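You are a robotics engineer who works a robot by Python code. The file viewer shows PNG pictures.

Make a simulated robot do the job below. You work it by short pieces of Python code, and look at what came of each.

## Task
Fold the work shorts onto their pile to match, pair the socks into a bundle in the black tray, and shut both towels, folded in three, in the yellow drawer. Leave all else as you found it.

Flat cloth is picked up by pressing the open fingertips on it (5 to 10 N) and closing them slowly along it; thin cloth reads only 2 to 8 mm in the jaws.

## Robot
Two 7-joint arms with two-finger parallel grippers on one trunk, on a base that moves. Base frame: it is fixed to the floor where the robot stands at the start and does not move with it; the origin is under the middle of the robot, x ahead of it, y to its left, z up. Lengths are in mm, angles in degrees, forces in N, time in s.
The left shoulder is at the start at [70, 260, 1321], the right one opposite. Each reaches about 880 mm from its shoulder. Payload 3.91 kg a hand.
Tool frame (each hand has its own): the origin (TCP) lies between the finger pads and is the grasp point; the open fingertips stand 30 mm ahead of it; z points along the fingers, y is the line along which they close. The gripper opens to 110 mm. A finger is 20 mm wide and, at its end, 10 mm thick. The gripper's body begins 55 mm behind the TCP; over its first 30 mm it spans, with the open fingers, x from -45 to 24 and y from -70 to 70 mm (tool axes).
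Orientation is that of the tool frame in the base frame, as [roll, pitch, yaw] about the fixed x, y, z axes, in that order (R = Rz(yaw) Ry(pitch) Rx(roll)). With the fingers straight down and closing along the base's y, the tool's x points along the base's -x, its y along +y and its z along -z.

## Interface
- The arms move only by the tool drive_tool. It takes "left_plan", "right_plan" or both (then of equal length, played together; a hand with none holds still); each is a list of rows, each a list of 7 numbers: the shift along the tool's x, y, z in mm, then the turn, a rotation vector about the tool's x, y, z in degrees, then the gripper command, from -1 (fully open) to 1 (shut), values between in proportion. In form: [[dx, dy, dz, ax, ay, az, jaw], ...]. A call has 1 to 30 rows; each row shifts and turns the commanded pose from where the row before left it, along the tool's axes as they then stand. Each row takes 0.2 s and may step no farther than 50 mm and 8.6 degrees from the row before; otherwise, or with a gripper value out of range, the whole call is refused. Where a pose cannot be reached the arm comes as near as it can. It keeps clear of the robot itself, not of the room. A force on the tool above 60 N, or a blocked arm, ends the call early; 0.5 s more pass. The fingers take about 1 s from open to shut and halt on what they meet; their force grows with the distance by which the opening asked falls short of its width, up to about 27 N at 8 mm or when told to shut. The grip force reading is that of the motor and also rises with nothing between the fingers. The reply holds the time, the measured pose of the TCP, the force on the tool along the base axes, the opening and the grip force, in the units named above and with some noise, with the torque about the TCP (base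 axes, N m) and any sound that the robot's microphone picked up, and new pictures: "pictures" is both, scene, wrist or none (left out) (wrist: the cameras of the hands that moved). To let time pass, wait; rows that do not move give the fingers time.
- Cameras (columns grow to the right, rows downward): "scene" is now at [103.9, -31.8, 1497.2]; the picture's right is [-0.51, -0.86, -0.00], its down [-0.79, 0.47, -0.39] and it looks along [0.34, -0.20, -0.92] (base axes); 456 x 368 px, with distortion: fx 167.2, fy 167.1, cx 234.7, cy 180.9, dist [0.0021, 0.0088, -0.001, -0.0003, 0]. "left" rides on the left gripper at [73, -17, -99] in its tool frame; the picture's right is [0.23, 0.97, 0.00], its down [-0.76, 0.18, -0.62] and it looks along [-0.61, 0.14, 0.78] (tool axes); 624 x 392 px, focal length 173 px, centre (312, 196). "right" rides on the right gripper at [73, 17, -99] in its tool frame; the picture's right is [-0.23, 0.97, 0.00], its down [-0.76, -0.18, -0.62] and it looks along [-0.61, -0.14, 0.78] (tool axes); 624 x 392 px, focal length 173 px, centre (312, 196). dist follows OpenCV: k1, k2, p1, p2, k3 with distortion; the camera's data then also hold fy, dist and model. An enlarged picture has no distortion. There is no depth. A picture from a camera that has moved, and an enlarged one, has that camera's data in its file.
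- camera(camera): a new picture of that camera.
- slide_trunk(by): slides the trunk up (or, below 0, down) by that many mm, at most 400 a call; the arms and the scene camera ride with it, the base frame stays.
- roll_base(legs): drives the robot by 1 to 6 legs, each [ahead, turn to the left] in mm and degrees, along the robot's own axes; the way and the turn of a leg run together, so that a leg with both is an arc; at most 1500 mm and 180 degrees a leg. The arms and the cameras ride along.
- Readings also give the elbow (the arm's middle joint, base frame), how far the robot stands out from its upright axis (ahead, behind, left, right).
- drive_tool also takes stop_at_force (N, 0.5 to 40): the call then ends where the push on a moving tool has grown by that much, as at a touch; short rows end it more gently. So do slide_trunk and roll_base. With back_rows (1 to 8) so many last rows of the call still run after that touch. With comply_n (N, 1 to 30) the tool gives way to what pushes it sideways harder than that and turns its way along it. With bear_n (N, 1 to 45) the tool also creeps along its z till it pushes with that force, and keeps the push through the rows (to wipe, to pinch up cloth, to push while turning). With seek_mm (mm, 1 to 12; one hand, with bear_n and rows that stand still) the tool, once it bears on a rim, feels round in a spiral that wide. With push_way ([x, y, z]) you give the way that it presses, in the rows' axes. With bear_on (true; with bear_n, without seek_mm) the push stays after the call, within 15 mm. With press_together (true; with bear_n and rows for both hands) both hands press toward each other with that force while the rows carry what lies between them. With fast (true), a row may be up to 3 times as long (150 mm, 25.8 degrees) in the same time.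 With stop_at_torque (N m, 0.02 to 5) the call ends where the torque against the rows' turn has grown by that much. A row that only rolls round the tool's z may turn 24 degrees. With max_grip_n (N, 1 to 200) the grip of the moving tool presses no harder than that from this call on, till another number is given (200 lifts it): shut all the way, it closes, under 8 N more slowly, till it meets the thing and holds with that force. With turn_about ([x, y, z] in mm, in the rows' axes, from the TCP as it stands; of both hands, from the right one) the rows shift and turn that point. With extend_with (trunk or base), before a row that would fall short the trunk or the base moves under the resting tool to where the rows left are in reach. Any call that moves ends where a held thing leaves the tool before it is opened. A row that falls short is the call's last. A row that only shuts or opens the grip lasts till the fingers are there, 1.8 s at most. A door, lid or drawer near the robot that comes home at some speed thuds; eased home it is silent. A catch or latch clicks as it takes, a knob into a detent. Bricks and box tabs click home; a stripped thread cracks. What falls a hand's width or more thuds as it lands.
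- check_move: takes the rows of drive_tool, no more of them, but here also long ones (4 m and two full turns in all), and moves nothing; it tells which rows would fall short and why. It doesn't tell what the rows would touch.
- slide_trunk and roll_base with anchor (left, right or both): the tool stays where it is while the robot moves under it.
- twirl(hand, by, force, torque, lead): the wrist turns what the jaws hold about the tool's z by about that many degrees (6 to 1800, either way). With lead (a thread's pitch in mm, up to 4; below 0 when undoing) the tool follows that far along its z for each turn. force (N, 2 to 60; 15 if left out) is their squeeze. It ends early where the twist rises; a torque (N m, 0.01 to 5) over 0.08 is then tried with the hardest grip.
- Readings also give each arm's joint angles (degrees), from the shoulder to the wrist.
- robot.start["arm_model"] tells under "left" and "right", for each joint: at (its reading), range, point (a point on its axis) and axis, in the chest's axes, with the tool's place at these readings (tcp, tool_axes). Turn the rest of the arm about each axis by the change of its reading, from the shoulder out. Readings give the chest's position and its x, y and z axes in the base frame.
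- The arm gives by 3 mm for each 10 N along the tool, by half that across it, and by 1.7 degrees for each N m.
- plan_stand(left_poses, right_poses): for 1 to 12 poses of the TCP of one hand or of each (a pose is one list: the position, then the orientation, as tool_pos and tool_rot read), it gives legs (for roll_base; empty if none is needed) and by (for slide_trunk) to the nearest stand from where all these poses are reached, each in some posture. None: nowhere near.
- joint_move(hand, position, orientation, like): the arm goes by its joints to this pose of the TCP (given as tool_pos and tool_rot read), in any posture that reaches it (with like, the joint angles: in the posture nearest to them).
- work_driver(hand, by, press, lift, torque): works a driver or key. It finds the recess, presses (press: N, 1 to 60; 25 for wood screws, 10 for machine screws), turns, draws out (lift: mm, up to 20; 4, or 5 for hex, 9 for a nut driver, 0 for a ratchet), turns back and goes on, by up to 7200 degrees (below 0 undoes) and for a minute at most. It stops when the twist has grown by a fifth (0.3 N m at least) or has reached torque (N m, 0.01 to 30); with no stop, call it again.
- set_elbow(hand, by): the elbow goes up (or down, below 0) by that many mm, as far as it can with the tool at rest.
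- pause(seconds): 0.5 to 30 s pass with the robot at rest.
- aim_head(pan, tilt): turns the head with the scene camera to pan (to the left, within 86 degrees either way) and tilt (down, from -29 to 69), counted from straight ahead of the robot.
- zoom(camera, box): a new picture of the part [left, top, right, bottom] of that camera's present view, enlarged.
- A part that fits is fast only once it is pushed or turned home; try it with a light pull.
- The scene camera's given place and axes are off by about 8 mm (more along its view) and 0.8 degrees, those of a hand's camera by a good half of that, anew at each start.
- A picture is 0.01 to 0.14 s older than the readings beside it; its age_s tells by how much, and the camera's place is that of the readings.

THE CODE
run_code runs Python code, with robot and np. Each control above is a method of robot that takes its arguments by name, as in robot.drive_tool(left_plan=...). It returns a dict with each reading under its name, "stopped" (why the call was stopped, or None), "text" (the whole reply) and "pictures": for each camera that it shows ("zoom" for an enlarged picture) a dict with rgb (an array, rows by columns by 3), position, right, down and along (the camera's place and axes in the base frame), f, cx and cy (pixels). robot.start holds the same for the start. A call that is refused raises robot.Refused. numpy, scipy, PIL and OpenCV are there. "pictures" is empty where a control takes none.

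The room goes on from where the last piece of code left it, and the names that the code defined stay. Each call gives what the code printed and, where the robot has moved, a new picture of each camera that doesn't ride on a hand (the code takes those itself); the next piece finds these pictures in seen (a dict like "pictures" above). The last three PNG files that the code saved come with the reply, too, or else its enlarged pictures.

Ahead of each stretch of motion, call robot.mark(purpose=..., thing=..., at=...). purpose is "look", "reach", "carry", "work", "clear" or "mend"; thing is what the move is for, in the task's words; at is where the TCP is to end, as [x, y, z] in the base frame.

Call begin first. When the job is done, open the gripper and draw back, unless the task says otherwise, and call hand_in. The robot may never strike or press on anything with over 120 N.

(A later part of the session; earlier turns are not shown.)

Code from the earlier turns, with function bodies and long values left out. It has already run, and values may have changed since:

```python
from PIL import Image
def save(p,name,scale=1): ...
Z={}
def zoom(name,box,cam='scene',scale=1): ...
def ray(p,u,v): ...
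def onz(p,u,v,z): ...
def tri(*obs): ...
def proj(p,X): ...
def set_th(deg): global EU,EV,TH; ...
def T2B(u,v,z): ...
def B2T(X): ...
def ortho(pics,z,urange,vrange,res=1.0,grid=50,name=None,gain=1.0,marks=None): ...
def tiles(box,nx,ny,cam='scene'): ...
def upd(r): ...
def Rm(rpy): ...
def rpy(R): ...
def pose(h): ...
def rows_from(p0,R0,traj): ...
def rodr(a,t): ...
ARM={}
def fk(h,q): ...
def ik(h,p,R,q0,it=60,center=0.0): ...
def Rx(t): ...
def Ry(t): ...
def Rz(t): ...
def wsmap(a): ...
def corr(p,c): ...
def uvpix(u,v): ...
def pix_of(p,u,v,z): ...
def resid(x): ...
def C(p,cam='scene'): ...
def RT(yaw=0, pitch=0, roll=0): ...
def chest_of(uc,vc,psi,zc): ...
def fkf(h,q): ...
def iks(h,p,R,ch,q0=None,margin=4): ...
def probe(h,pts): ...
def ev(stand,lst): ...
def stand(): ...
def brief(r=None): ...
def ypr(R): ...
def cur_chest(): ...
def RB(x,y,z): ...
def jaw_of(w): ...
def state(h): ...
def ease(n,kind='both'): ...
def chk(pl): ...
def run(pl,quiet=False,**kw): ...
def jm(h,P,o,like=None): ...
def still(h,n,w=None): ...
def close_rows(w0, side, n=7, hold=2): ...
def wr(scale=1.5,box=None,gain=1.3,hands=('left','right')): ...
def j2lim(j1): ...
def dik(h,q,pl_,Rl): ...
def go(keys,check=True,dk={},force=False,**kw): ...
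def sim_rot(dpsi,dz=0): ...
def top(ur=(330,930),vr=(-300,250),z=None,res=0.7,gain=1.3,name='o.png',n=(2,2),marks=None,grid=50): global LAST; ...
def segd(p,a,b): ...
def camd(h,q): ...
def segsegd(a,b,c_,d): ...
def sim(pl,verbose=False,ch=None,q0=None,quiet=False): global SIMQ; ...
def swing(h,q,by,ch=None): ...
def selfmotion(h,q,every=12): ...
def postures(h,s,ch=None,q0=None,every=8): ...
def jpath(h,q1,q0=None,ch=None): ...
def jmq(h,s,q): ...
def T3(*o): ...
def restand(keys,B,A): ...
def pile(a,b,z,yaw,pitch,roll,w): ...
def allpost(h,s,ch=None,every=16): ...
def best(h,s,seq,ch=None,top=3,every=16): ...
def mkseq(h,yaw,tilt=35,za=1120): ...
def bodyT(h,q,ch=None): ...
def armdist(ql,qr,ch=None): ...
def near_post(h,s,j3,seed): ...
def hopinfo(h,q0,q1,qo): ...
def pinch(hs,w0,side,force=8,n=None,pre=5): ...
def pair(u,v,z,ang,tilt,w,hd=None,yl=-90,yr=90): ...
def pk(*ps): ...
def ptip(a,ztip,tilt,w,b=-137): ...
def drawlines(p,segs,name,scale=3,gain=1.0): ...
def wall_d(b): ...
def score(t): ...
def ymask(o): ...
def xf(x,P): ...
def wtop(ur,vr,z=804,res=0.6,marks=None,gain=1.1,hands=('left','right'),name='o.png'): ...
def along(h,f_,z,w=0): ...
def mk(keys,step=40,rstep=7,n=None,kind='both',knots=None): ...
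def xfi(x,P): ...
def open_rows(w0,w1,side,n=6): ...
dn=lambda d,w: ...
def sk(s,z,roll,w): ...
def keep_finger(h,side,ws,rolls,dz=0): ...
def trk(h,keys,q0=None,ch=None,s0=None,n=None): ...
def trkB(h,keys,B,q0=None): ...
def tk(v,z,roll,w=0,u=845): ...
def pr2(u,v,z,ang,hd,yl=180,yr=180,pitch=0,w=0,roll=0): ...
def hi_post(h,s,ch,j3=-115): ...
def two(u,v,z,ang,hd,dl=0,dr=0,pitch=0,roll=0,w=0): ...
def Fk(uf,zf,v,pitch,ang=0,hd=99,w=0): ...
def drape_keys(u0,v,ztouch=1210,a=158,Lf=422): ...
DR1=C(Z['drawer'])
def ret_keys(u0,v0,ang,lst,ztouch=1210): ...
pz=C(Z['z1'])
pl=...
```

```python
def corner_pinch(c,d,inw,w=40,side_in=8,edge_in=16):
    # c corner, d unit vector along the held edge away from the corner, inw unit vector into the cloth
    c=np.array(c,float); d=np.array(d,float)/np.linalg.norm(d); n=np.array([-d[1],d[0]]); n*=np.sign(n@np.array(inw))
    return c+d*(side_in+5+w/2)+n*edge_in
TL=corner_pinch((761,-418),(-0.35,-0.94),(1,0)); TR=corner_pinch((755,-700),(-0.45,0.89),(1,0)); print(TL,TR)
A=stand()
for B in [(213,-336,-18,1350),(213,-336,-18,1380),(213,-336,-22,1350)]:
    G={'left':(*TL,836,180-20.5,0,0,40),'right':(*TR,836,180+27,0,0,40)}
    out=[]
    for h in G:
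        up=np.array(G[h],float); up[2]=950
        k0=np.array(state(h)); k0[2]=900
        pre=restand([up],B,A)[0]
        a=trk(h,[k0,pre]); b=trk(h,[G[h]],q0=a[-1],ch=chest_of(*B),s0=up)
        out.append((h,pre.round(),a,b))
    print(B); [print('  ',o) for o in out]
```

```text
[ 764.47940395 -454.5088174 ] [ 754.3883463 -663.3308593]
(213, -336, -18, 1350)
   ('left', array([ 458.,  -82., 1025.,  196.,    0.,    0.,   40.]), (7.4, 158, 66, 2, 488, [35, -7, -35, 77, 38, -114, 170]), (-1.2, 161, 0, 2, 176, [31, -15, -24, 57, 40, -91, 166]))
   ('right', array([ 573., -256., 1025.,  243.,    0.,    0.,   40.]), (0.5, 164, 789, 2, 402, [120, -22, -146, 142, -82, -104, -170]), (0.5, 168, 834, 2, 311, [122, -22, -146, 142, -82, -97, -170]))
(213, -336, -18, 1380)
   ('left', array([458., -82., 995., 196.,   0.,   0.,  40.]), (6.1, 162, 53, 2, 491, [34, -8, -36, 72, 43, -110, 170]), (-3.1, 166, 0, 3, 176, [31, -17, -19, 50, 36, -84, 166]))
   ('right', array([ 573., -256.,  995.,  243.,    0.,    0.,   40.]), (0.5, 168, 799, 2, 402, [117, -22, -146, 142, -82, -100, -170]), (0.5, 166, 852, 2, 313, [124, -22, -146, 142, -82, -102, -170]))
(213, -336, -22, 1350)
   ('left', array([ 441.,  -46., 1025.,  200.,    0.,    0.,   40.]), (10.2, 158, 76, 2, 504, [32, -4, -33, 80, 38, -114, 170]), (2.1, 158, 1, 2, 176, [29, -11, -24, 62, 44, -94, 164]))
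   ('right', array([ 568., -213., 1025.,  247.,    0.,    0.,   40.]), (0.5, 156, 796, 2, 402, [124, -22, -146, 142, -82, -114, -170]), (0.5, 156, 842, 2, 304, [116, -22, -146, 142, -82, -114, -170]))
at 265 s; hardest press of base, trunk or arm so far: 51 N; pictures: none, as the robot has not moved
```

```python
def st(h,ref=180):
    s=np.array(state(h)); s[3]+=360*np.round((ref-s[3])/360); return s
for B in [(213,-336,-18,1350),(213,-336,-18,1380),(213,-336,-22,1350),(213,-336,-22,1424)]:
    G={'left':(*TL,836,180-20.5,0,0,40),'right':(*TR,836,180+27,0,0,40)}
    out=[]
    for h in G:
        up=np.array(G[h],float); up[2]=950
        k0=st(h); k0[2]=900
        pre=restand([up],B,A)[0]
        a=trk(h,[k0,pre]); b=trk(h,[G[h]],q0=a[-1],ch=chest_of(*B),s0=up)
        out.append((h,pre.round(),a,b))
    print(B); [print('  ',o) for o in out]
```

```text
(213, -336, -18, 1350)
   ('left', array([ 458.,  -82., 1025.,  196.,    0.,    0.,   40.]), (23.7, 175, 0, 18, 491, [86, 2, -114, 70, -66, 4, -22]), (16.4, 187, 0, 18, 176, [74, -5, -121, 50, -57, 5, -31]))
   ('right', array([ 573., -256., 1025.,  243.,    0.,    0.,   40.]), (25.0, 170, 0, 14, 394, [92, 4, -133, 65, -51, 19, -69]), (19.3, 188, 0, 8, 159, [77, -2, -139, 43, -44, 22, -74]))
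(213, -336, -18, 1380)
   ('left', array([458., -82., 995., 196.,   0.,   0.,  40.]), (22.6, 175, 0, 20, 491, [83, 1, -116, 66, -64, 3, -24]), (13.1, 187, 0, 16, 176, [70, -7, -124, 42, -54, 7, -34]))
   ('right', array([ 573., -256.,  995.,  243.,    0.,    0.,   40.]), (24.8, 170, 0, 12, 394, [89, 3, -135, 61, -48, 19, -69]), (15.3, 188, 0, 3, 170, [72, -5, -144, 33, -41, 27, -75]))
(213, -336, -22, 1350)
   ('left', array([ 441.,  -46., 1025.,  200.,    0.,    0.,   40.]), (29.8, 175, 0, 19, 511, [86, 8, -114, 77, -65, 2, -18]), (23.2, 185, 0, 21, 177, [74, 2, -120, 58, -56, 2, -27]))
   ('right', array([ 568., -213., 1025.,  247.,    0.,    0.,   40.]), (19.3, 170, 0, 12, 402, [91, -3, -135, 57, -50, 23, -71]), (10.6, 187, 0, 2, 181, [74, -10, -145, 31, -43, 31, -76]))
(213, -336, -22, 1424)
   ('left', array([441., -46., 951., 200.,   0.,   0.,  40.]), (26.7, 175, 0, 22, 511, [78, 5, -117, 66, -60, 0, -24]), (14.8, 185, 0, 18, 177, [65, -5, -125, 37, -50, 7, -36]))
   ('right', array([ 568., -213.,  951.,  247.,    0.,    0.,   40.]), (15.0, 170, 0, 6, 402, [81, -7, -141, 44, -45, 26, -73]), (5.7, 185, 26, 2, 188, [64, -12, -146, 19, -40, 30, -79]))
at 265 s; hardest press of base, trunk or arm so far: 51 N; pictures: none, as the robot has not moved
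```

```python
B=(213,-336,-18,1350)
G={'left':(*TL,836,180-20.5,0,0,40),'right':(*TR,836,180+27,0,0,40)}
keys={}
for h in G:
    up=np.array(G[h],float); up[2]=950
    k0=st(h); k0[2]=885; k0[6]=42
    keys[h]=[k0,restand([up],B,A)[0]]
robot.mark(purpose='clear',thing='white towel',at=T2B(*keys['left'][1][:3]).tolist())
r=go(keys,step=36,rstep=7)
top((280,980),(-760,60),z=806,res=0.8,gain=1.2,n=(3,2));None
```

```text
17 rows: every row is in reach
  sim left chest margin 23.7 cam 175 err 0 qmin [68, 2, -125, 70, -65, -16, -37] qmax [86, 16, -114, 95, -47, 4, -20] elbow zmin 1269 vmin 58
  sim right chest margin 25.0 cam 170 err 0 qmin [65, 5, -132, 64, -60, -23, -70] qmax [92, 11, -120, 101, -51, 18, 14] elbow zmin 1250 vmin -462
  arm-arm axis distance 193
t 268.9 stand (np.float64(-57.4), np.float64(-311.0), np.float64(18.1), 1425.6)
  left T [ 458.7  -82.6 1024.1] ypr [-1.644e+02 -1.000e-01  0.000e+00] F [-0.3, -0.3, 0.0] w 39.3 g 0.0 q [86, 2, -114, 70, -66, 4, -22] elb [ 295.   58. 1385.]
  right T [ 574.1 -256.1 1022.6] ypr [-117.     0.4   -0.2] F [0.1, -0.1, -0.1] w 39.3 g 0.0 q [89, 5, -127, 61, -56, 16, -74] elb [ 454. -428. 1402.]
at 269 s; hardest press of base, trunk or arm so far: 51 N; pictures: scene, o.png
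```

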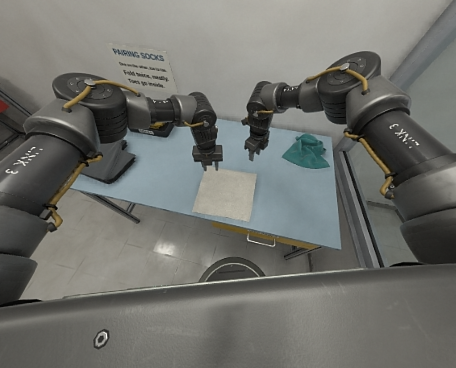

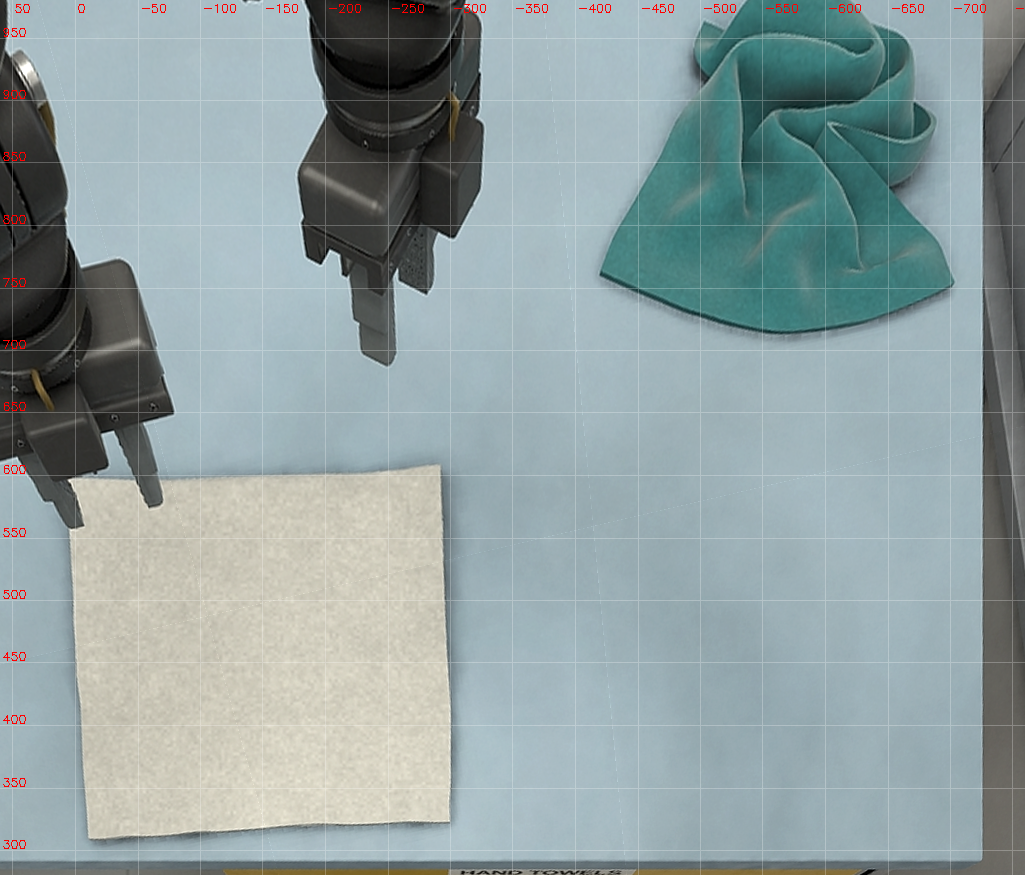

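```python
robot.mark(purpose='reach',thing='teal towel',at=T2B(*TR,836).tolist())
r=upd(robot.roll_base(legs=[[120,-26],[155,-10]])); brief(r)
if not r.get('stopped'):
    r=upd(robot.slide_trunk(by=-75)); brief(r)
wtop({'left':(680,880),'right':(680,880)},{'left':(-600,-360),'right':(-760,-520)},z=804,res=0.4,marks=[TL,TR])
```

```text
t 272.2 stand (np.float64(217.0), np.float64(-335.4), np.float64(-17.6), 1425.5)
  left T [ 769.2 -448.5 1022.6] ypr [ 1.601e+02  2.000e-01 -1.000e-01] F [-0.4, 0.1, 0.2] w 39.3 g 0.0 q [86, 1, -114, 70, -66, 4, -22] elb [ 714. -239. 1385.]
  right T [ 761.9 -657.4 1021.1] ypr [-152.5    0.4   -0.3] F [0.5, -0.5, -0.2] w 39.3 g 0.0 q [89, 5, -127, 61, -56, 16, -74] elb [ 562. -726. 1402.]
t 273.7 stand (np.float64(216.9), np.float64(-335.3), np.float64(-17.6), 1353.3)
  left T [ 767.2 -447.2  949. ] ypr [ 1.601e+02  0.000e+00 -1.000e-01] F [-0.6, 0.2, 0.2] w 39.3 g 0.1 q [85, 1, -114, 69, -66, 4, -23] elb [ 714. -239. 1310.]
  right T [ 759.8 -656.1  947.9] ypr [-152.5    0.3   -0.2] F [0.2, -0.2, 0.0] w 39.3 g 0.0 q [89, 5, -127, 61, -57, 16, -74] elb [ 562. -726. 1327.]
at 274 s; hardest press of base, trunk or arm so far: 51 N; pictures: scene, o.png
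```

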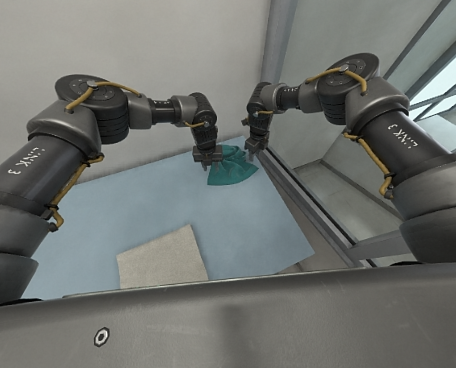

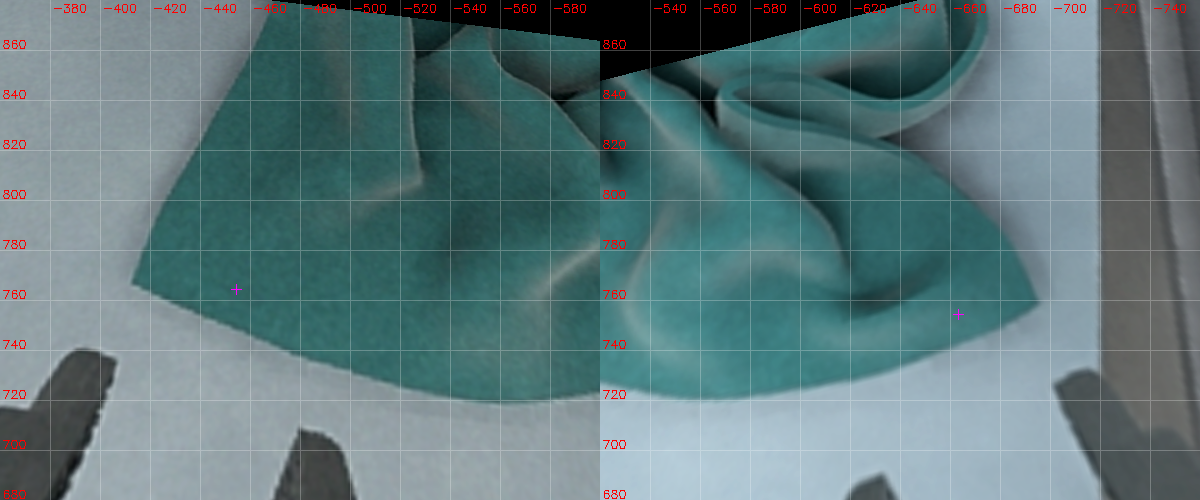

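```python
TL=corner_pinch((766.5,-412.5),(-0.39,-0.92),(1,0),edge_in=15); TR=corner_pinch((759,-695),(-0.41,0.91),(1,0),edge_in=14); print(TL,TR)
G={'left':[(*TL,839,180-23,0,0,40)],'right':[(*TR,839,180+24,0,0,40)]}
r=go(G,step=30)
wtop({'left':(700,840),'right':(700,840)},{'left':(-540,-380),'right':(-730,-570)},z=804,res=0.3,marks=[TL,TR])
```

```text
[ 767.43069829 -448.73718809] [ 758.20849471 -659.16184269]
5 rows: every row is in reach
  sim left chest margin 16.2 cam 187 err 0 qmin [74, -5, -122, 50, -65, 3, -34] qmax [84, 1, -115, 67, -56, 5, -24] elbow zmin 1232 vmin -269
  sim right chest margin 20.0 cam 187 err 0 qmin [75, -1, -132, 40, -56, 16, -77] qmax [87, 5, -127, 59, -49, 19, -74] elbow zmin 1235 vmin -723
  arm-arm axis distance 189
t 275.1 stand (np.float64(216.9), np.float64(-335.3), np.float64(-17.7), 1350.5)
  left T [ 767.6 -449.7  838. ] ypr [157.    0.3  -0.2] F [-0.2, 0.1, 0.1] w 39.3 g 0.1 q [74, -5, -121, 50, -57, 5, -34] elb [ 681. -270. 1230.]
  right T [ 758.7 -660.   838.3] ypr [-1.56e+02  2.00e-01 -1.00e-01] F [0.4, -0.2, -0.1] w 39.3 g 0.1 q [74, -1, -126, 38, -54, 16, -82] elb [ 553. -683. 1227.]
at 275 s; hardest press of base, trunk or arm so far: 51 N; pictures: scene, o.png
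```

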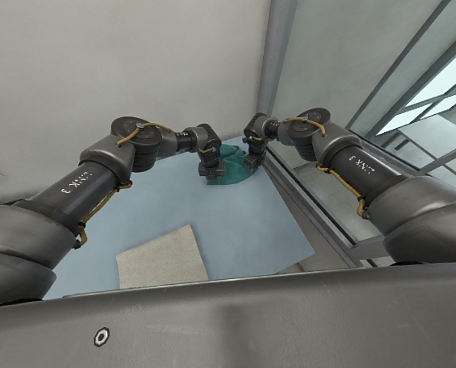

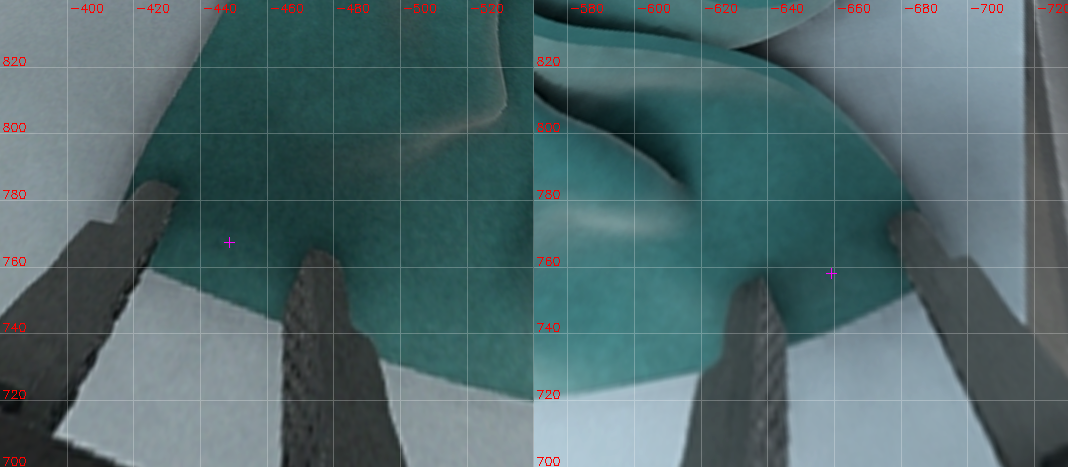

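```python
r=pinch(('left','right'),40,{'left':1,'right':-1},force=8)
wr(scale=1.4,gain=1.2)
```

```text
* left_mean force [-0.85, 1.97, 8.22]
  * right_mean force [1.7, -1.66, 7.36]
t 278.4 stand (np.float64(216.9), np.float64(-335.3), np.float64(-17.7), 1350.6)
  left T [ 760.8 -465.5  833.7] ypr [ 1.571e+02 -1.000e-01 -3.000e-01] F [-0.8, 2.1, 8.2] w 8.1 g 4.8 q [72, -8, -122, 46, -57, 6, -35] elb [ 669. -288. 1223.]
  right T [ 751.6 -644.   833.3] ypr [-156.    -0.2    0.3] F [0.9, -2.4, 8.3] w 8.4 g 4.4 q [73, 0, -125, 41, -54, 12, -80] elb [ 552. -684. 1225.]
at 278 s; hardest press of base, trunk or arm so far: 51 N; pictures: scene, w.png
```

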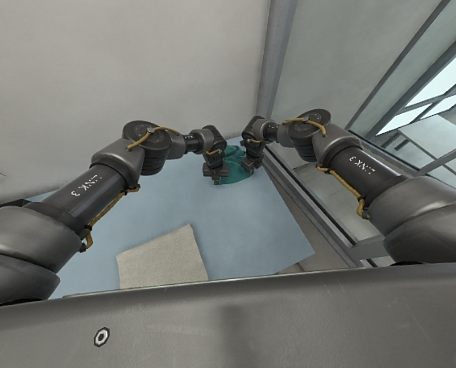

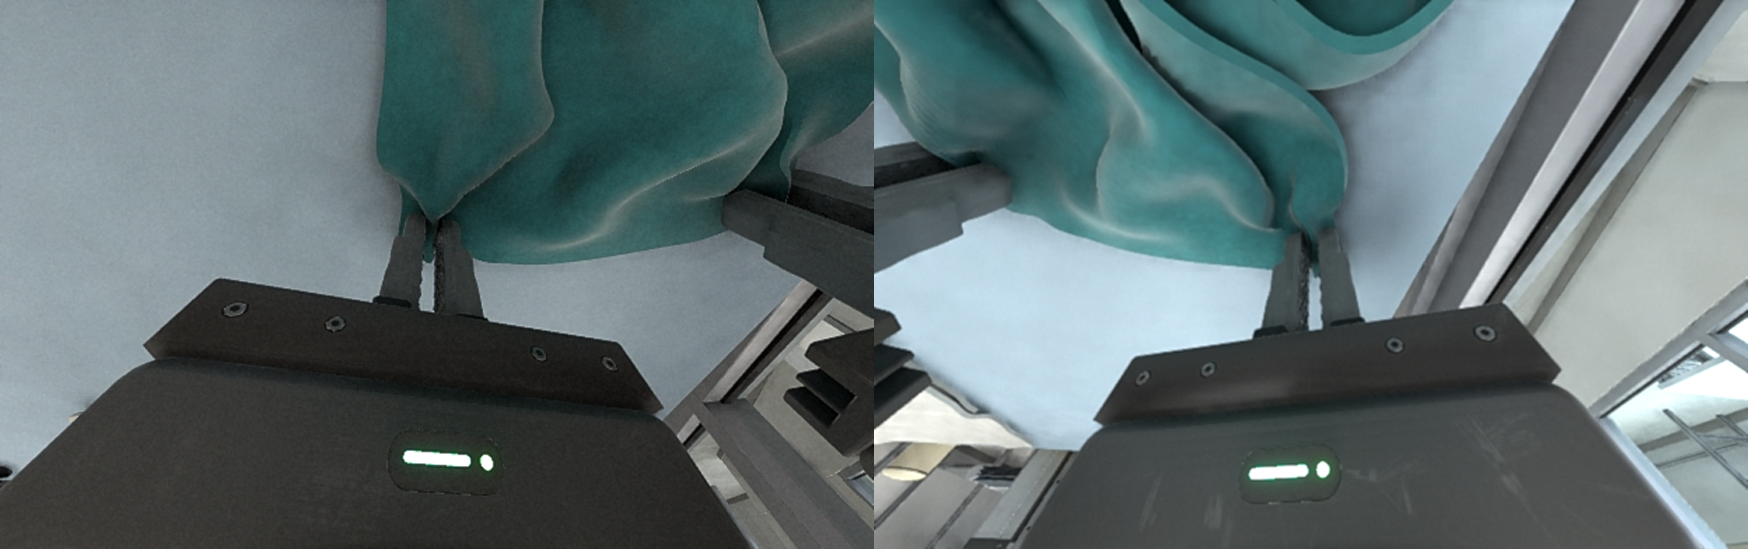

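```python
print(B2T(DR1['position']))
for nm,(x,y) in dict(barL=(336,392),barR=(516,434),postL=(341,340),postR=(527,382),frontTL=(77,259),frontBL=(88,293),frontBR=(778,456),frontTR=(835,434)).items():
    o,d=ray(DR1,x/2,y/2); 
    print(nm,[B2T(onz(DR1,x/2,y/2,z)).round().tolist() for z in (620,660,690,720,770)])
P_start=C(robot.start['pictures']['scene'])
for nm,(x,y),(x0,y0) in [('postL',(341,340),(534,329)),('barL',(334,392),(536,338)),('barR',(518,434),(499,370)),('postR',(527,382),(487,354))]:
    print(nm,T3((DR1,x/2,y/2),(P_start,x0/2,y0/2)))
```

```text
[  72.86647638 -278.58925619 1605.81343746]
barL [[276.0, -316.0, 620.0], [267.0, -315.0, 660.0], [261.0, -314.0, 690.0], [255.0, -313.0, 720.0], [245.0, -311.0, 770.0]]
barR [[276.0, -462.0, 620.0], [268.0, -454.0, 660.0], [262.0, -449.0, 690.0], [256.0, -443.0, 720.0], [245.0, -434.0, 770.0]]
postL [[317.0, -313.0, 620.0], [307.0, -312.0, 660.0], [300.0, -311.0, 690.0], [292.0, -309.0, 720.0], [280.0, -308.0, 770.0]]
postR [[318.0, -466.0, 620.0], [308.0, -458.0, 660.0], [301.0, -453.0, 690.0], [293.0, -447.0, 720.0], [281.0, -437.0, 770.0]]
frontTL [[333.0, -81.0, 620.0], [323.0, -89.0, 660.0], [315.0, -95.0, 690.0], [307.0, -101.0, 720.0], [294.0, -111.0, 770.0]]
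frontBL [[307.0, -99.0, 620.0], [298.0, -106.0, 660.0], [291.0, -112.0, 690.0], [284.0, -117.0, 720.0], [272.0, -126.0, 770.0]]
frontBR [[306.0, -665.0, 620.0], [297.0, -649.0, 660.0], [290.0, -637.0, 690.0], [283.0, -626.0, 720.0], [271.0, -606.0, 770.0]]
frontTR [[333.0, -709.0, 620.0], [323.0, -692.0, 660.0], [315.0, -679.0, 690.0], [307.0, -665.0, 720.0], [294.0, -644.0, 770.0]]
postL (array([ 208.6, -298.3, 1028.3]), [7.1, 7.1])
barL (array([ 195.2, -300.7, 1002.8]), [1.5, 1.5])
barR (array([ 451.8, -626.9, -257.8]), [6.1, 6.1])
postR (array([ 526.1, -615.6, -170.9]), [11.1, 11.1])
at 278 s; hardest press of base, trunk or arm so far: 51 N; pictures: none, as the robot has not moved
```

```python
A=stand()
def dk2(u0,v,ang,ztouch=1210,hd=98):
    out=[]; a=np.radians(ang)
    for us,d,pt in [(-25,-18,8),(25,12,8),(72,60,10),(112,100,12),(140,128,12),(110,150,10),(60,190,6),(-11,255,2),(-37,310,1),(-73,360,0),(-92,403,0)]:
        out.append(Fk(u0+(us-25)*np.cos(a),ztouch-d,v+(us-25)*np.sin(a),pt,ang=ang,hd=hd))
    return out
for B2,ang,v0,u0 in [((-100,-250,-15,1424),0,-480,455),((-100,-250,-18,1424),-6,-490,470),((-110,-300,-15,1424),0,-480,455),((-110,-300,-15,1380),0,-480,455),((-60,-280,-18,1424),0,-480,455),((-130,-320,-14,1380),0,-480,455)]:
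    K=dk2(u0,v0,ang); print(B2,ang)
    for h in ('left','right'):
        k0=st(h); k0[2]=900
        Al=(A[0],A[1],A[2],B2[3])
        end=restand([K[0][h]],B2,Al)[0]; mid=(k0+end)/2; mid[2]=1080
        a=trk(h,[k0,mid,end],ch=chest_of(*Al)) if False else trk(h,[k0,mid,restand([K[0][h]],B2,A)[0]])
        b=trk(h,[k[h] for k in K[1:]],q0=a[-1],ch=chest_of(*B2),s0=np.array(K[0][h]))
        print('   ',h,end.round()[:4],a,b)
```

```text
(-100, -250, -15, 1424) 0
    left [ 711. -491. 1258.  177.] (13.3, 186, 0, 2, 181, [109, -2, -100, 88, -82, 12, 14]) (8.0, 181, 0, 2, 401, [63, -12, -123, 54, -53, -6, -4])
    right [ 702. -687. 1258.  177.] (21.1, 187, 0, 4, 55, [108, 26, -101, 96, -80, 10, -35]) (22.6, 181, 0, 4, 192, [66, 17, -118, 66, -49, -8, -53])
(-100, -250, -18, 1424) -6
    left [ 744. -470. 1258.  174.] (13.3, 186, 0, 2, 181, [109, 2, -100, 86, -82, 11, 6]) (10.5, 181, 0, 2, 375, [64, -7, -121, 53, -53, -6, -12])
    right [ 724. -665. 1258.  174.] (21.1, 187, 0, 3, 79, [107, 21, -101, 90, -81, 10, -33]) (11.7, 180, 0, 3, 204, [62, 13, -109, 58, -55, -11, -56])
(-110, -300, -15, 1424) 0
    left [ 723. -441. 1258.  177.] (13.3, 186, 0, 2, 181, [110, 6, -100, 97, -82, 11, 15]) (16.7, 178, 0, 2, 401, [65, -3, -122, 64, -53, -11, -4])
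    right [ 714. -637. 1258.  177.] (21.1, 187, 0, 3, 87, [107, 19, -100, 94, -81, 9, -30]) (14.5, 180, 0, 3, 176, [65, 11, -117, 63, -51, -9, -49])
(-110, -300, -15, 1380) 0
    left [ 723. -441. 1258.  177.] (13.3, 186, 0, 2, 181, [115, 6, -100, 96, -82, 17, 14]) (19.3, 178, 0, 2, 401, [70, -1, -121, 74, -56, -11, 2])
    right [ 714. -637. 1258.  177.] (21.1, 187, 0, 2, 92, [113, 19, -100, 92, -82, 15, -31]) (16.2, 180, 0, 2, 184, [71, 13, -118, 73, -54, -9, -44])
(-60, -280, -18, 1424) 0
    left [ 678. -435. 1258.  180.] (13.3, 185, 0, 2, 181, [111, 6, -98, 107, -82, 11, 28]) (16.6, 175, 0, 2, 401, [64, -3, -123, 72, -53, -16, 6])
    right [ 679. -631. 1258.  180.] (21.1, 187, 0, 3, 73, [108, 22, -99, 104, -81, 9, -26]) (24.4, 178, 0, 4, 162, [65, 14, -119, 73, -50, -14, -48])
(-130, -320, -14, 1380) 0
    left [ 743. -431. 1258.  176.] (13.3, 186, 0, 2, 181, [115, 8, -101, 94, -82, 17, 9]) (21.2, 179, 0, 2, 401, [71, 1, -121, 72, -55, -10, -2])
    right [ 730. -627. 1258.  176.] (21.1, 187, 0, 2, 104, [112, 16, -100, 87, -82, 15, -32]) (8.3, 179, 0, 2, 187, [68, 12, -111, 67, -59, -11, -47])
at 278 s; hardest press of base, trunk or arm so far: 51 N; pictures: none, as the robot has not moved
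```

```python
print(ARM['left']['rng'])
def transfer_keys(uc,vc,ang,uf,vd=-378,zf=672,hd=120):
    K=[pair(uc,vc,836,ang,0,0,hd),pair(uc-20,vc,930,ang,0,0,hd),pair(uc-90,vc+(vd-vc)*0.2,1000,ang*0.8,0,0,hd),pair(uf+60,vd,960,0,0,0,hd),pair(uf+15,vd,zf+30+150,0,0,0,hd),pair(uf+90,vd,zf+30+85,0,8,0,hd),pair(uf+160,vd,zf+30+15,0,15,0,hd)]
    return K
def ev(K,B):
    ch=chest_of(*B); out=[]
    for h in ('left','right'):
        q=hi_post(h,K[0][h],ch)
        if q is None: out.append(None); continue
        out.append((q.round().astype(int).tolist(),trk(h,[k[h] for k in K[1:]],q0=q,ch=ch,s0=np.array(K[0][h]))))
    return out
for B in [(-130,-330,-10,1300),(-170,-330,-10,1280),(-170,-330,-10,1220),(-200,-330,-10,1220)]:
    print('teal',B); [print('   ',o) for o in ev(transfer_keys(462,-480,0,60),B)]
for B in [(-130,-330,8,1300),(-170,-330,8,1280),(-170,-330,8,1220),(-170,-330,14,1220)]:
    print('white',B); [print('   ',o) for o in ev(transfer_keys(455,-147,2,60),B)]
```

```text
[[ -66.  170.]
 [ -23.  147.]
 [-147.  147.]
 [   2.  144.]
 [ -84.   84.]
 [-115.  115.]
 [-172.  172.]]
teal (-130, -330, -10, 1300)
    ([77, -2, -114, 50, -64, 4, 66], (11.5, 179, 29, 2, 532, [62, 9, -131, 102, -54, -51, 103]))
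    ([77, 4, -114, 41, -63, 9, 32], (24.6, 167, 10, 2, 148, [59, 14, -121, 96, -47, -48, 65]))
teal (-170, -330, -10, 1280)
    ([77, -8, -114, 31, -67, 12, 54], (16.6, 177, 18, 2, 527, [63, 14, -123, 101, -57, -48, 96]))
    ([77, -8, -140, 21, -55, 37, 37], (16.6, 168, 0, 2, 163, [61, 14, -116, 94, -51, -44, 63]))
teal (-170, -330, -10, 1220)
    ([85, -3, -114, 46, -69, 13, 62], (0.5, 174, 31, 2, 528, [82, -1, -145, 113, -47, -40, 120]))
    ([82, -4, -115, 22, -73, 19, 21], (8.4, 176, 6, 2, 162, [85, -2, -145, 106, -37, -33, 91]))
teal (-200, -330, -10, 1220)
    ([82, -13, -124, 20, -70, 27, 50], (5.6, 174, 15, 2, 518, [84, 1, -146, 110, -44, -36, 113]))
    ([84, -9, -145, 23, -54, 45, 40], (12.4, 173, 3, 2, 176, [68, 14, -111, 98, -61, -40, 70]))
white (-130, -330, 8, 1300)
    ([78, 13, -115, 53, -61, 7, 38], (9.7, 177, 0, 2, 565, [61, -3, -127, 89, -52, -43, 84]))
    ([75, -12, -116, 35, -65, 10, 59], (11.4, 167, 68, 2, 226, [58, 28, -126, 108, -42, -56, 78]))
white (-170, -330, 8, 1280)
    ([78, 4, -116, 30, -65, 16, 26], (14.8, 177, 0, 2, 565, [64, -1, -122, 87, -54, -40, 79]))
    ([76, -21, -144, 19, -55, 39, 65], (2.5, 168, 54, 2, 210, [58, 31, -117, 107, -48, -53, 74]))
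white (-170, -330, 8, 1220)
    ([86, 9, -116, 45, -68, 15, 34], (13.8, 176, 0, 2, 565, [70, -1, -118, 97, -65, -39, 90]))
    ([80, -19, -117, 16, -74, 20, 46], (-3.8, 178, 374, 2, 379, [52, -22, -131, 4, -72, 7, 51]))
white (-170, -330, 14, 1220)
    ([82, -9, -130, 19, -67, 33, 26], (10.9, 176, 0, 2, 565, [70, -7, -119, 92, -62, -36, 84]))
    ([86, -1, -116, 50, -67, 13, 67], (22.1, 175, 94, 2, 284, [77, 26, -141, 122, -46, -52, 102]))
at 278 s; hardest press of base, trunk or arm so far: 51 N; pictures: none, as the robot has not moved
```

```python
def transfer_keys(uc,vc,ang,vd,zf=672,hd=120,ue=140,tl=18):
    return [pair(uc,vc,836,ang,0,0,hd),pair(uc-10,vc,930,ang,0,0,hd),pair(uc-70,vc+(vd-vc)*0.3,1000,ang*0.7,0,0,hd),pair(ue+150,vd,985,0,0,0,hd),pair(ue+135,vd,zf+30+140,0,0,0,hd),pair(ue+65,vd,zf+30+75,0,tl/2,0,hd),pair(ue,vd,zf+30+12,0,tl,0,hd)]
for B in [(-100,-300,-14,1330),(-130,-300,-14,1300),(-130,-300,-14,1250),(-130,-330,-10,1300),(-110,-260,-20,1300)]:
    print('teal',B); [print('   ',o) for o in ev(transfer_keys(458,-475,0,-370),B)]
for B in [(-100,-300,10,1330),(-130,-300,10,1300),(-130,-300,10,1250),(-130,-330,12,1300),(-110,-260,5,1300)]:
    print('white',B); [print('   ',o) for o in ev(transfer_keys(455,-147,2,-310),B)]
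```

```text
teal (-100, -300, -14, 1330)
    ([74, 2, -114, 59, -61, -2, 74], (18.4, 182, 0, 4, 539, [44, 2, -128, 98, -74, -67, 125]))
    ([74, 3, -115, 43, -61, 7, 31], (26.8, 149, 0, 3, 179, [51, 17, -130, 103, -28, -63, 53]))
teal (-130, -300, -14, 1300)
    ([78, 1, -114, 55, -63, 3, 71], (19.5, 180, 0, 4, 538, [49, 2, -127, 104, -80, -63, 132]))
    ([75, -3, -115, 26, -65, 14, 22], (21.3, 154, 0, 2, 194, [54, 18, -124, 106, -41, -61, 59]))
teal (-130, -300, -14, 1250)
    ([85, 3, -116, 64, -64, 6, 77], (8.0, 179, 0, 2, 538, [62, -11, -142, 115, -82, -53, 159]))
    ([82, 2, -114, 43, -67, 12, 31], (25.7, 166, 0, 2, 195, [59, 15, -122, 114, -61, -61, 82]))
teal (-130, -330, -10, 1300)
    ([78, -1, -116, 54, -62, 5, 69], (22.7, 181, 0, 5, 537, [50, 5, -127, 106, -76, -65, 124]))
    ([78, 4, -116, 45, -62, 10, 35], (28.1, 161, 0, 3, 176, [54, 13, -126, 106, -48, -63, 74]))
teal (-110, -260, -20, 1300)
    ([79, 5, -115, 64, -61, 1, 82], (10.2, 182, 0, 2, 539, [51, -7, -135, 102, -82, -57, 150]))
    ([74, -11, -132, 19, -59, 29, 23], (13.9, 148, 0, 2, 204, [54, 22, -124, 107, -33, -59, 44]))
white (-100, -300, 10, 1330)
    ([76, 10, -116, 56, -59, 3, 42], (19.1, 167, 0, 6, 565, [51, 2, -132, 98, -49, -63, 84]))
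    ([74, -1, -114, 56, -62, -1, 68], (22.1, 166, 0, 4, 263, [44, 17, -128, 106, -51, -74, 96]))
white (-130, -300, 10, 1300)
    ([78, 7, -115, 48, -62, 8, 38], (20.6, 170, 0, 3, 565, [54, 3, -127, 101, -58, -60, 88]))
    ([77, -2, -114, 51, -64, 4, 65], (21.3, 174, 0, 3, 255, [47, 18, -123, 111, -68, -72, 108]))
white (-130, -300, 10, 1250)
    ([84, 10, -116, 58, -64, 9, 44], (16.2, 178, 0, 4, 565, [61, -3, -129, 110, -73, -57, 110]))
    ([84, 0, -116, 61, -64, 7, 72], (16.1, 179, 0, 2, 254, [61, -3, -146, 121, -82, -62, 155]))
white (-130, -330, 12, 1300)
    ([77, 5, -114, 42, -63, 9, 32], (26.2, 164, 0, 2, 565, [54, 8, -125, 103, -52, -61, 77]))
    ([77, -4, -114, 48, -64, 5, 66], (19.4, 179, 0, 2, 257, [47, 12, -123, 108, -77, -69, 122]))
white (-110, -260, 5, 1300)
    ([79, 14, -116, 67, -60, 1, 52], (12.2, 181, 0, 6, 565, [53, -6, -132, 100, -67, -59, 109]))
    ([78, -1, -114, 57, -63, 2, 65], (21.6, 161, 0, 4, 254, [48, 23, -128, 114, -49, -74, 88]))
at 278 s; hardest press of base, trunk or arm so far: 51 N; pictures: none, as the robot has not moved
```

```python
A=stand(); B2=(-105,-292,-15.7,A[3])
K=dk2(447,-475,0)
top0=Fk(447-50,1240,-475,10,hd=98)
LK={}
for h in ('left','right'):
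    k0=st(h); k0[2]=890; k0[6]=0
    end=restand([top0[h]],B2,A)[0]; mid=(k0+end)/2; mid[2]=1050; mid[1]=0.25*k0[1]+0.75*end[1]; mid[3]=0.2*k0[3]+0.8*end[3]; mid[0]=k0[0]
    LK[h]=[k0,mid,end]
    a=trk(h,LK[h]); b=trk(h,[k[h] for k in K[1:]],q0=a[-1],ch=chest_of(*B2),s0=np.array(top0[h]))
    print(h,np.round(LK[h]).tolist(),a,b)
pl=mk(LK,step=36); print(chk(pl),sim(pl))
print([round(float(np.linalg.norm(LK['left'][i][:3]-LK['right'][i][:3]))) for i in range(3)])
```

```text
left [[761.0, -465.0, 890.0, 157.0, -0.0, -0.0, 0.0], [761.0, -445.0, 1050.0, 174.0, -5.0, -0.0, 0.0], [710.0, -438.0, 1270.0, 178.0, -10.0, 0.0, 0.0]] (13.1, 185, 0, 2, 181, [122, 6, -100, 98, -82, 21, 17]) (20.6, 178, 0, 2, 409, [75, -1, -122, 82, -57, -11, 9])
right [[752.0, -644.0, 890.0, 204.0, -0.0, 0.0, 0.0], [752.0, -636.0, 1050.0, 183.0, -5.0, 0.0, 0.0], [704.0, -633.0, 1270.0, 178.0, -10.0, 0.0, 0.0]] (20.9, 186, 0, 2, 94, [118, 20, -100, 95, -82, 18, -30]) (19.3, 179, 0, 2, 190, [75, 15, -119, 81, -56, -10, -39])
13 rows: every row is in reach
  sim left chest margin 14.1 cam 185 err 0 qmin [74, -7, -121, 49, -82, 0, -33] qmax [122, 7, -100, 98, -58, 21, 17] elbow zmin 1233 vmin -283
  sim right chest margin 22.0 cam 186 err 0 qmin [75, 1, -124, 45, -82, 4, -79] qmax [118, 20, -99, 95, -55, 18, -30] elbow zmin 1236 vmin -795
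  arm-arm axis distance 163
True True
[179, 192, 196]
at 278 s; hardest press of base, trunk or arm so far: 51 N; pictures: scene
```

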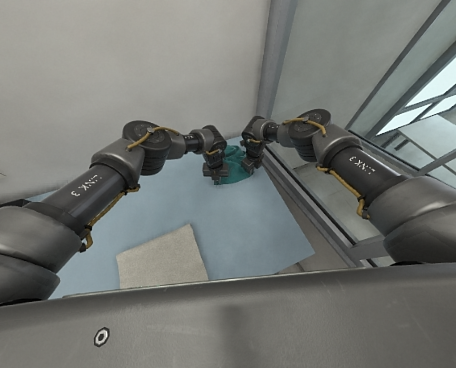

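```python
robot.mark(purpose='work',thing='teal towel',at=T2B(*LK['right'][-1][:3]).tolist())
r=go(LK,step=28)
p=zoom('z1',[160,100,290,215],scale=2)
wr(scale=1.4,gain=1.2)
```

```text
17 rows: every row is in reach
  sim left chest margin 13.7 cam 185 err 0 qmin [74, -7, -121, 48, -82, 0, -34] qmax [122, 7, -100, 98, -58, 21, 17] elbow zmin 1231 vmin -284
  sim right chest margin 21.6 cam 186 err 0 qmin [75, 0, -124, 44, -82, 4, -80] qmax [118, 20, -99, 95, -54, 18, -30] elbow zmin 1234 vmin -795
  arm-arm axis distance 162
t 282.4 stand (np.float64(216.9), np.float64(-335.3), np.float64(-17.7), 1351.1)
  left T [ 712.6 -436.5 1265.4] ypr [178.   -9.6   0.2] F [-0.5, 0.1, 0.4] w 3.9 g 27.6 q [129, 5, -112, 101, -68, 26, 20] elb [ 649. -196. 1582.]
  right T [ 706.8 -633.9 1265.5] ypr [178.2  -9.2   0. ] F [0.2, -0.2, -0.3] w 4.2 g 24.1 q [126, 17, -114, 97, -69, 24, -27] elb [ 471. -777. 1557.]
at 284 s; hardest press of base, trunk or arm so far: 51 N; pictures: scene, z1.png, w.png
```

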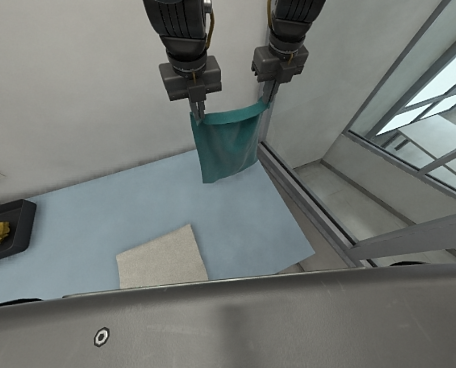

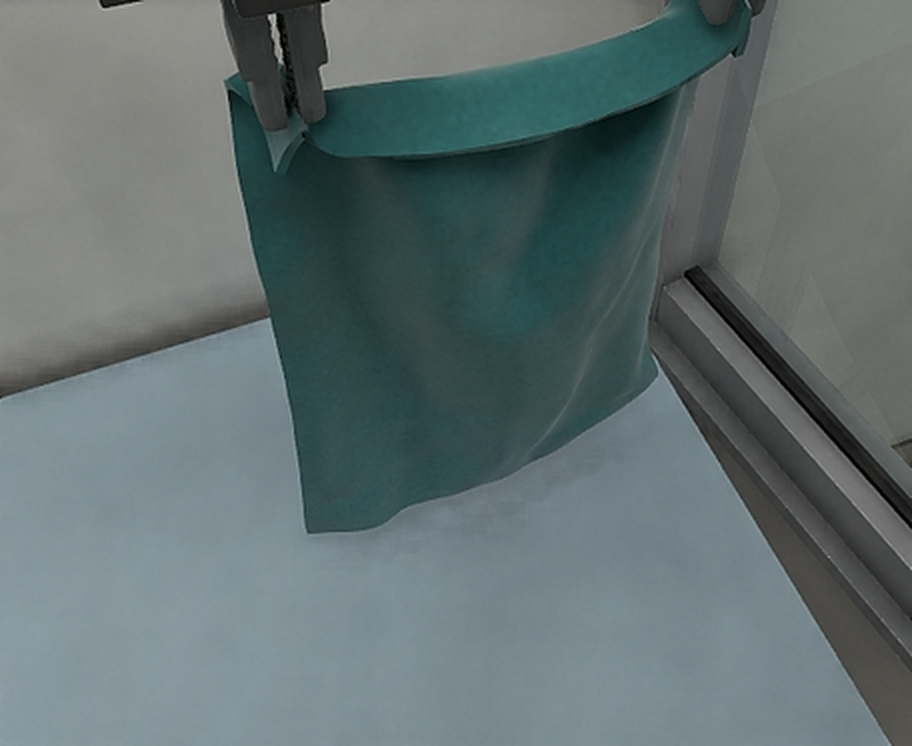

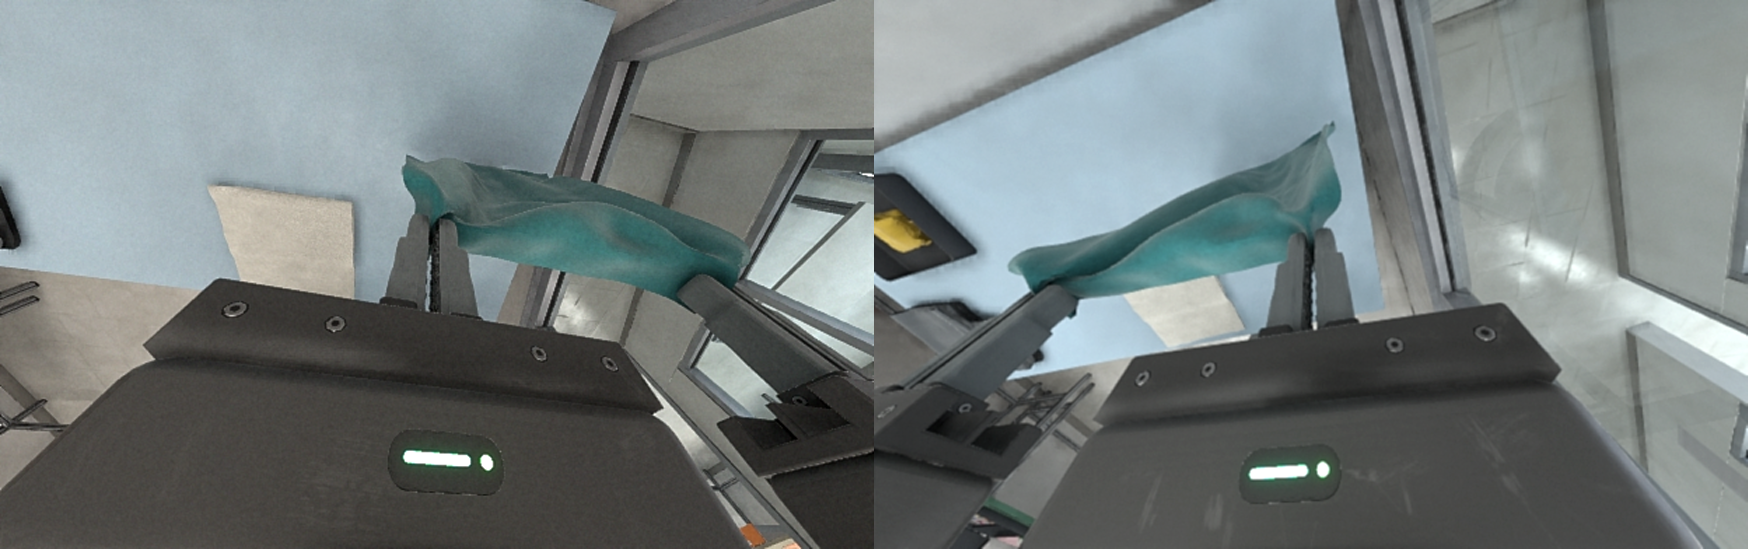

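```python
pz=C(zoom('z1',[160,100,290,215],scale=2)); zl=C(zoom('zl',[260,80,420,180],cam='left',scale=1.2),'left'); zr=C(zoom('zr',[230,70,390,170],cam='right',scale=1.2),'right')
```

```text
at 287 s; hardest press of base, trunk or arm so far: 51 N; pictures: z1.png, zl.png, zr.png
```

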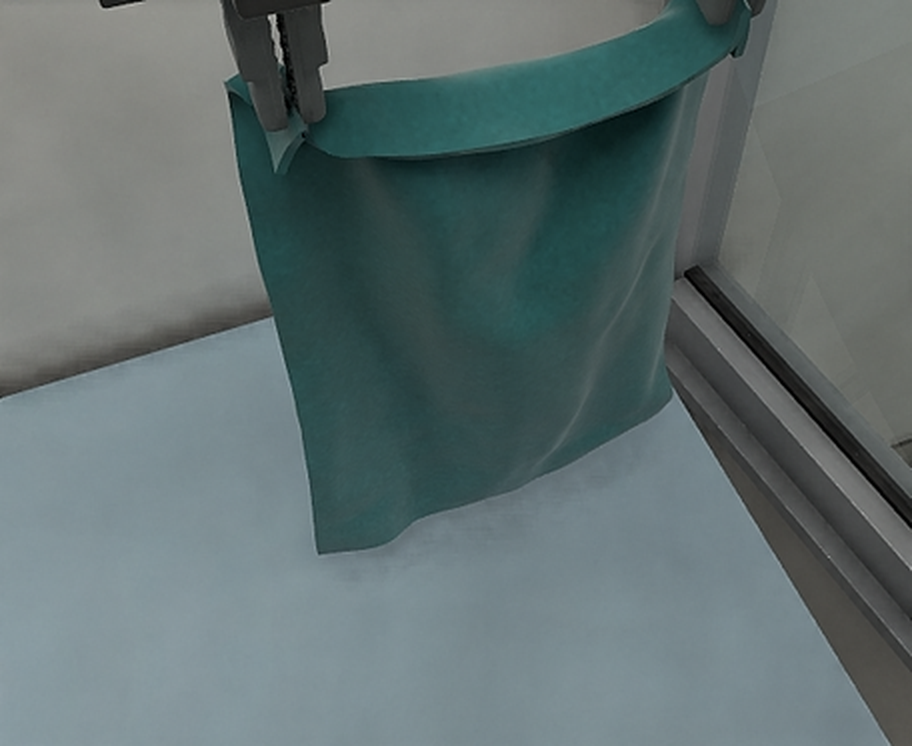

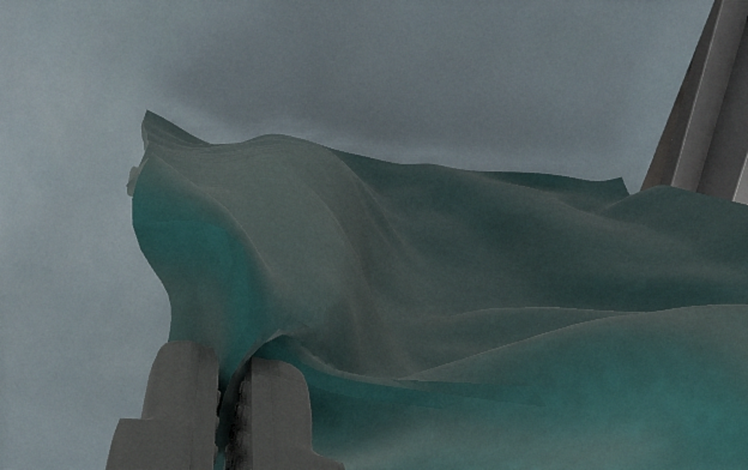

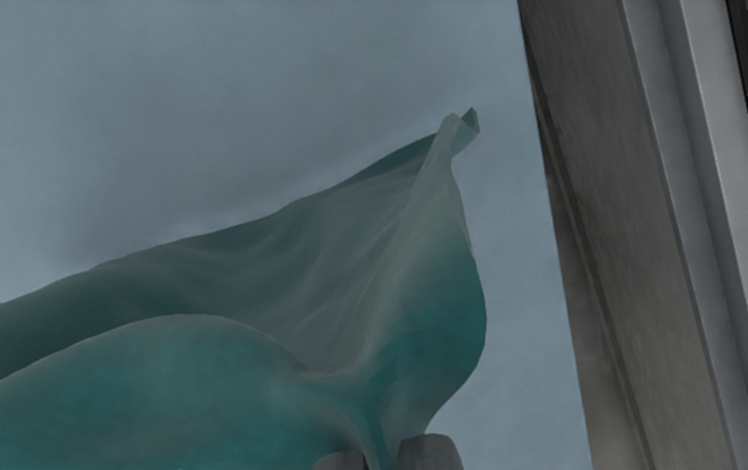

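```python
print(T3((pz,318/2,554/2),(zl,147/1.2,110/1.2)))
print(T3((pz,672/2,401/2),(zl,622/1.2,178/1.2),(zr,472/1.2,108/1.2)))
print(T3((zl,622/1.2,178/1.2),(zr,472/1.2,108/1.2)))
print(T3((pz,672/2,401/2),(zl,622/1.2,178/1.2)))
```

```text
(array([ 748.3, -397.2,  833.6]), [2.4, 2.4])
(array([ 768.2, -688.5,  846.7]), [8.9, 4.3, 7.3])
(array([ 769.8, -683.2,  849.5]), [3.8, 3.8])
(array([ 766.2, -692.3,  843.7]), [5.9, 5.9])
at 287 s; hardest press of base, trunk or arm so far: 51 N; pictures: none, as the robot has not moved
```

```python
robot.mark(purpose='carry',thing='teal towel',at=T2B(397,-573,1268).tolist())
r=upd(robot.roll_base(legs=[[-70,15],[-255,-13]])); brief(r)
p=zoom('z1',[160,100,290,215],scale=2)
```

```text
t 291.2 stand (np.float64(-107.6), np.float64(-281.5), np.float64(-15.7), 1351.1)
  left T [ 392.1 -365.8 1265.2] ypr [ 1.799e+02 -9.700e+00  1.000e-01] F [-0.5, 0.1, -0.1] w 3.9 g 26.9 q [129, 5, -112, 101, -68, 26, 20] elb [ 318. -128. 1582.]
  right T [ 392.8 -563.  1264.9] ypr [-180.    -9.5   -0.2] F [0.0, -0.1, -0.4] w 4.2 g 23.9 q [126, 18, -114, 97, -69, 24, -26] elb [ 161. -718. 1556.]
at 292 s; hardest press of base, trunk or arm so far: 51 N; pictures: scene, z1.png
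```

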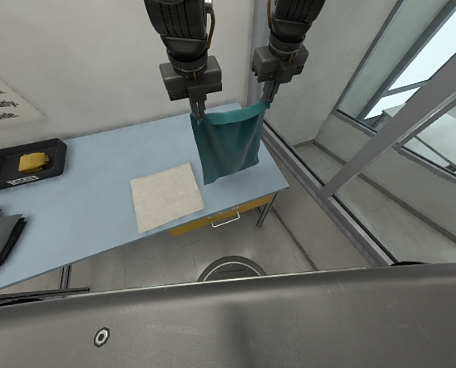

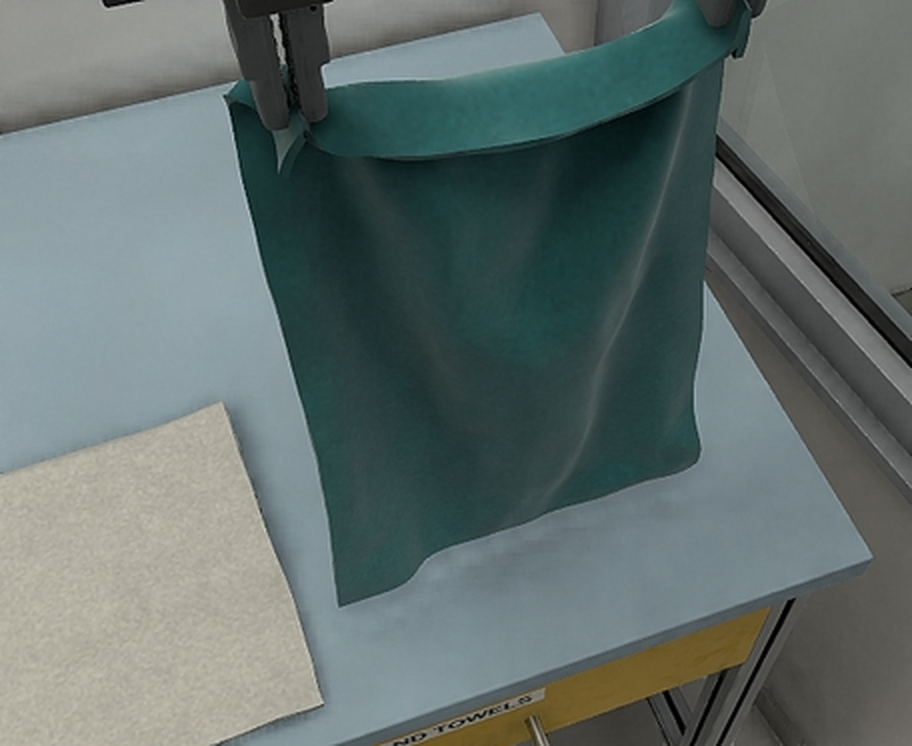

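```python
pd=zoom('drawer2',[160,185,280,250],scale=2); DR2=C(pd)
ims=[]
for i in range(6):
    p=robot.zoom(camera='scene',box=[190,140,275,200])['pictures']['zoom']; ims.append(np.asarray(p['rgb']))
Image.fromarray(np.vstack([np.hstack(ims[:3]),np.hstack(ims[3:])]).astype('uint8')).save('w.png')
pz=C(p)
```

```text
at 296 s; hardest press of base, trunk or arm so far: 51 N; pictures: drawer2.png, w.png
```

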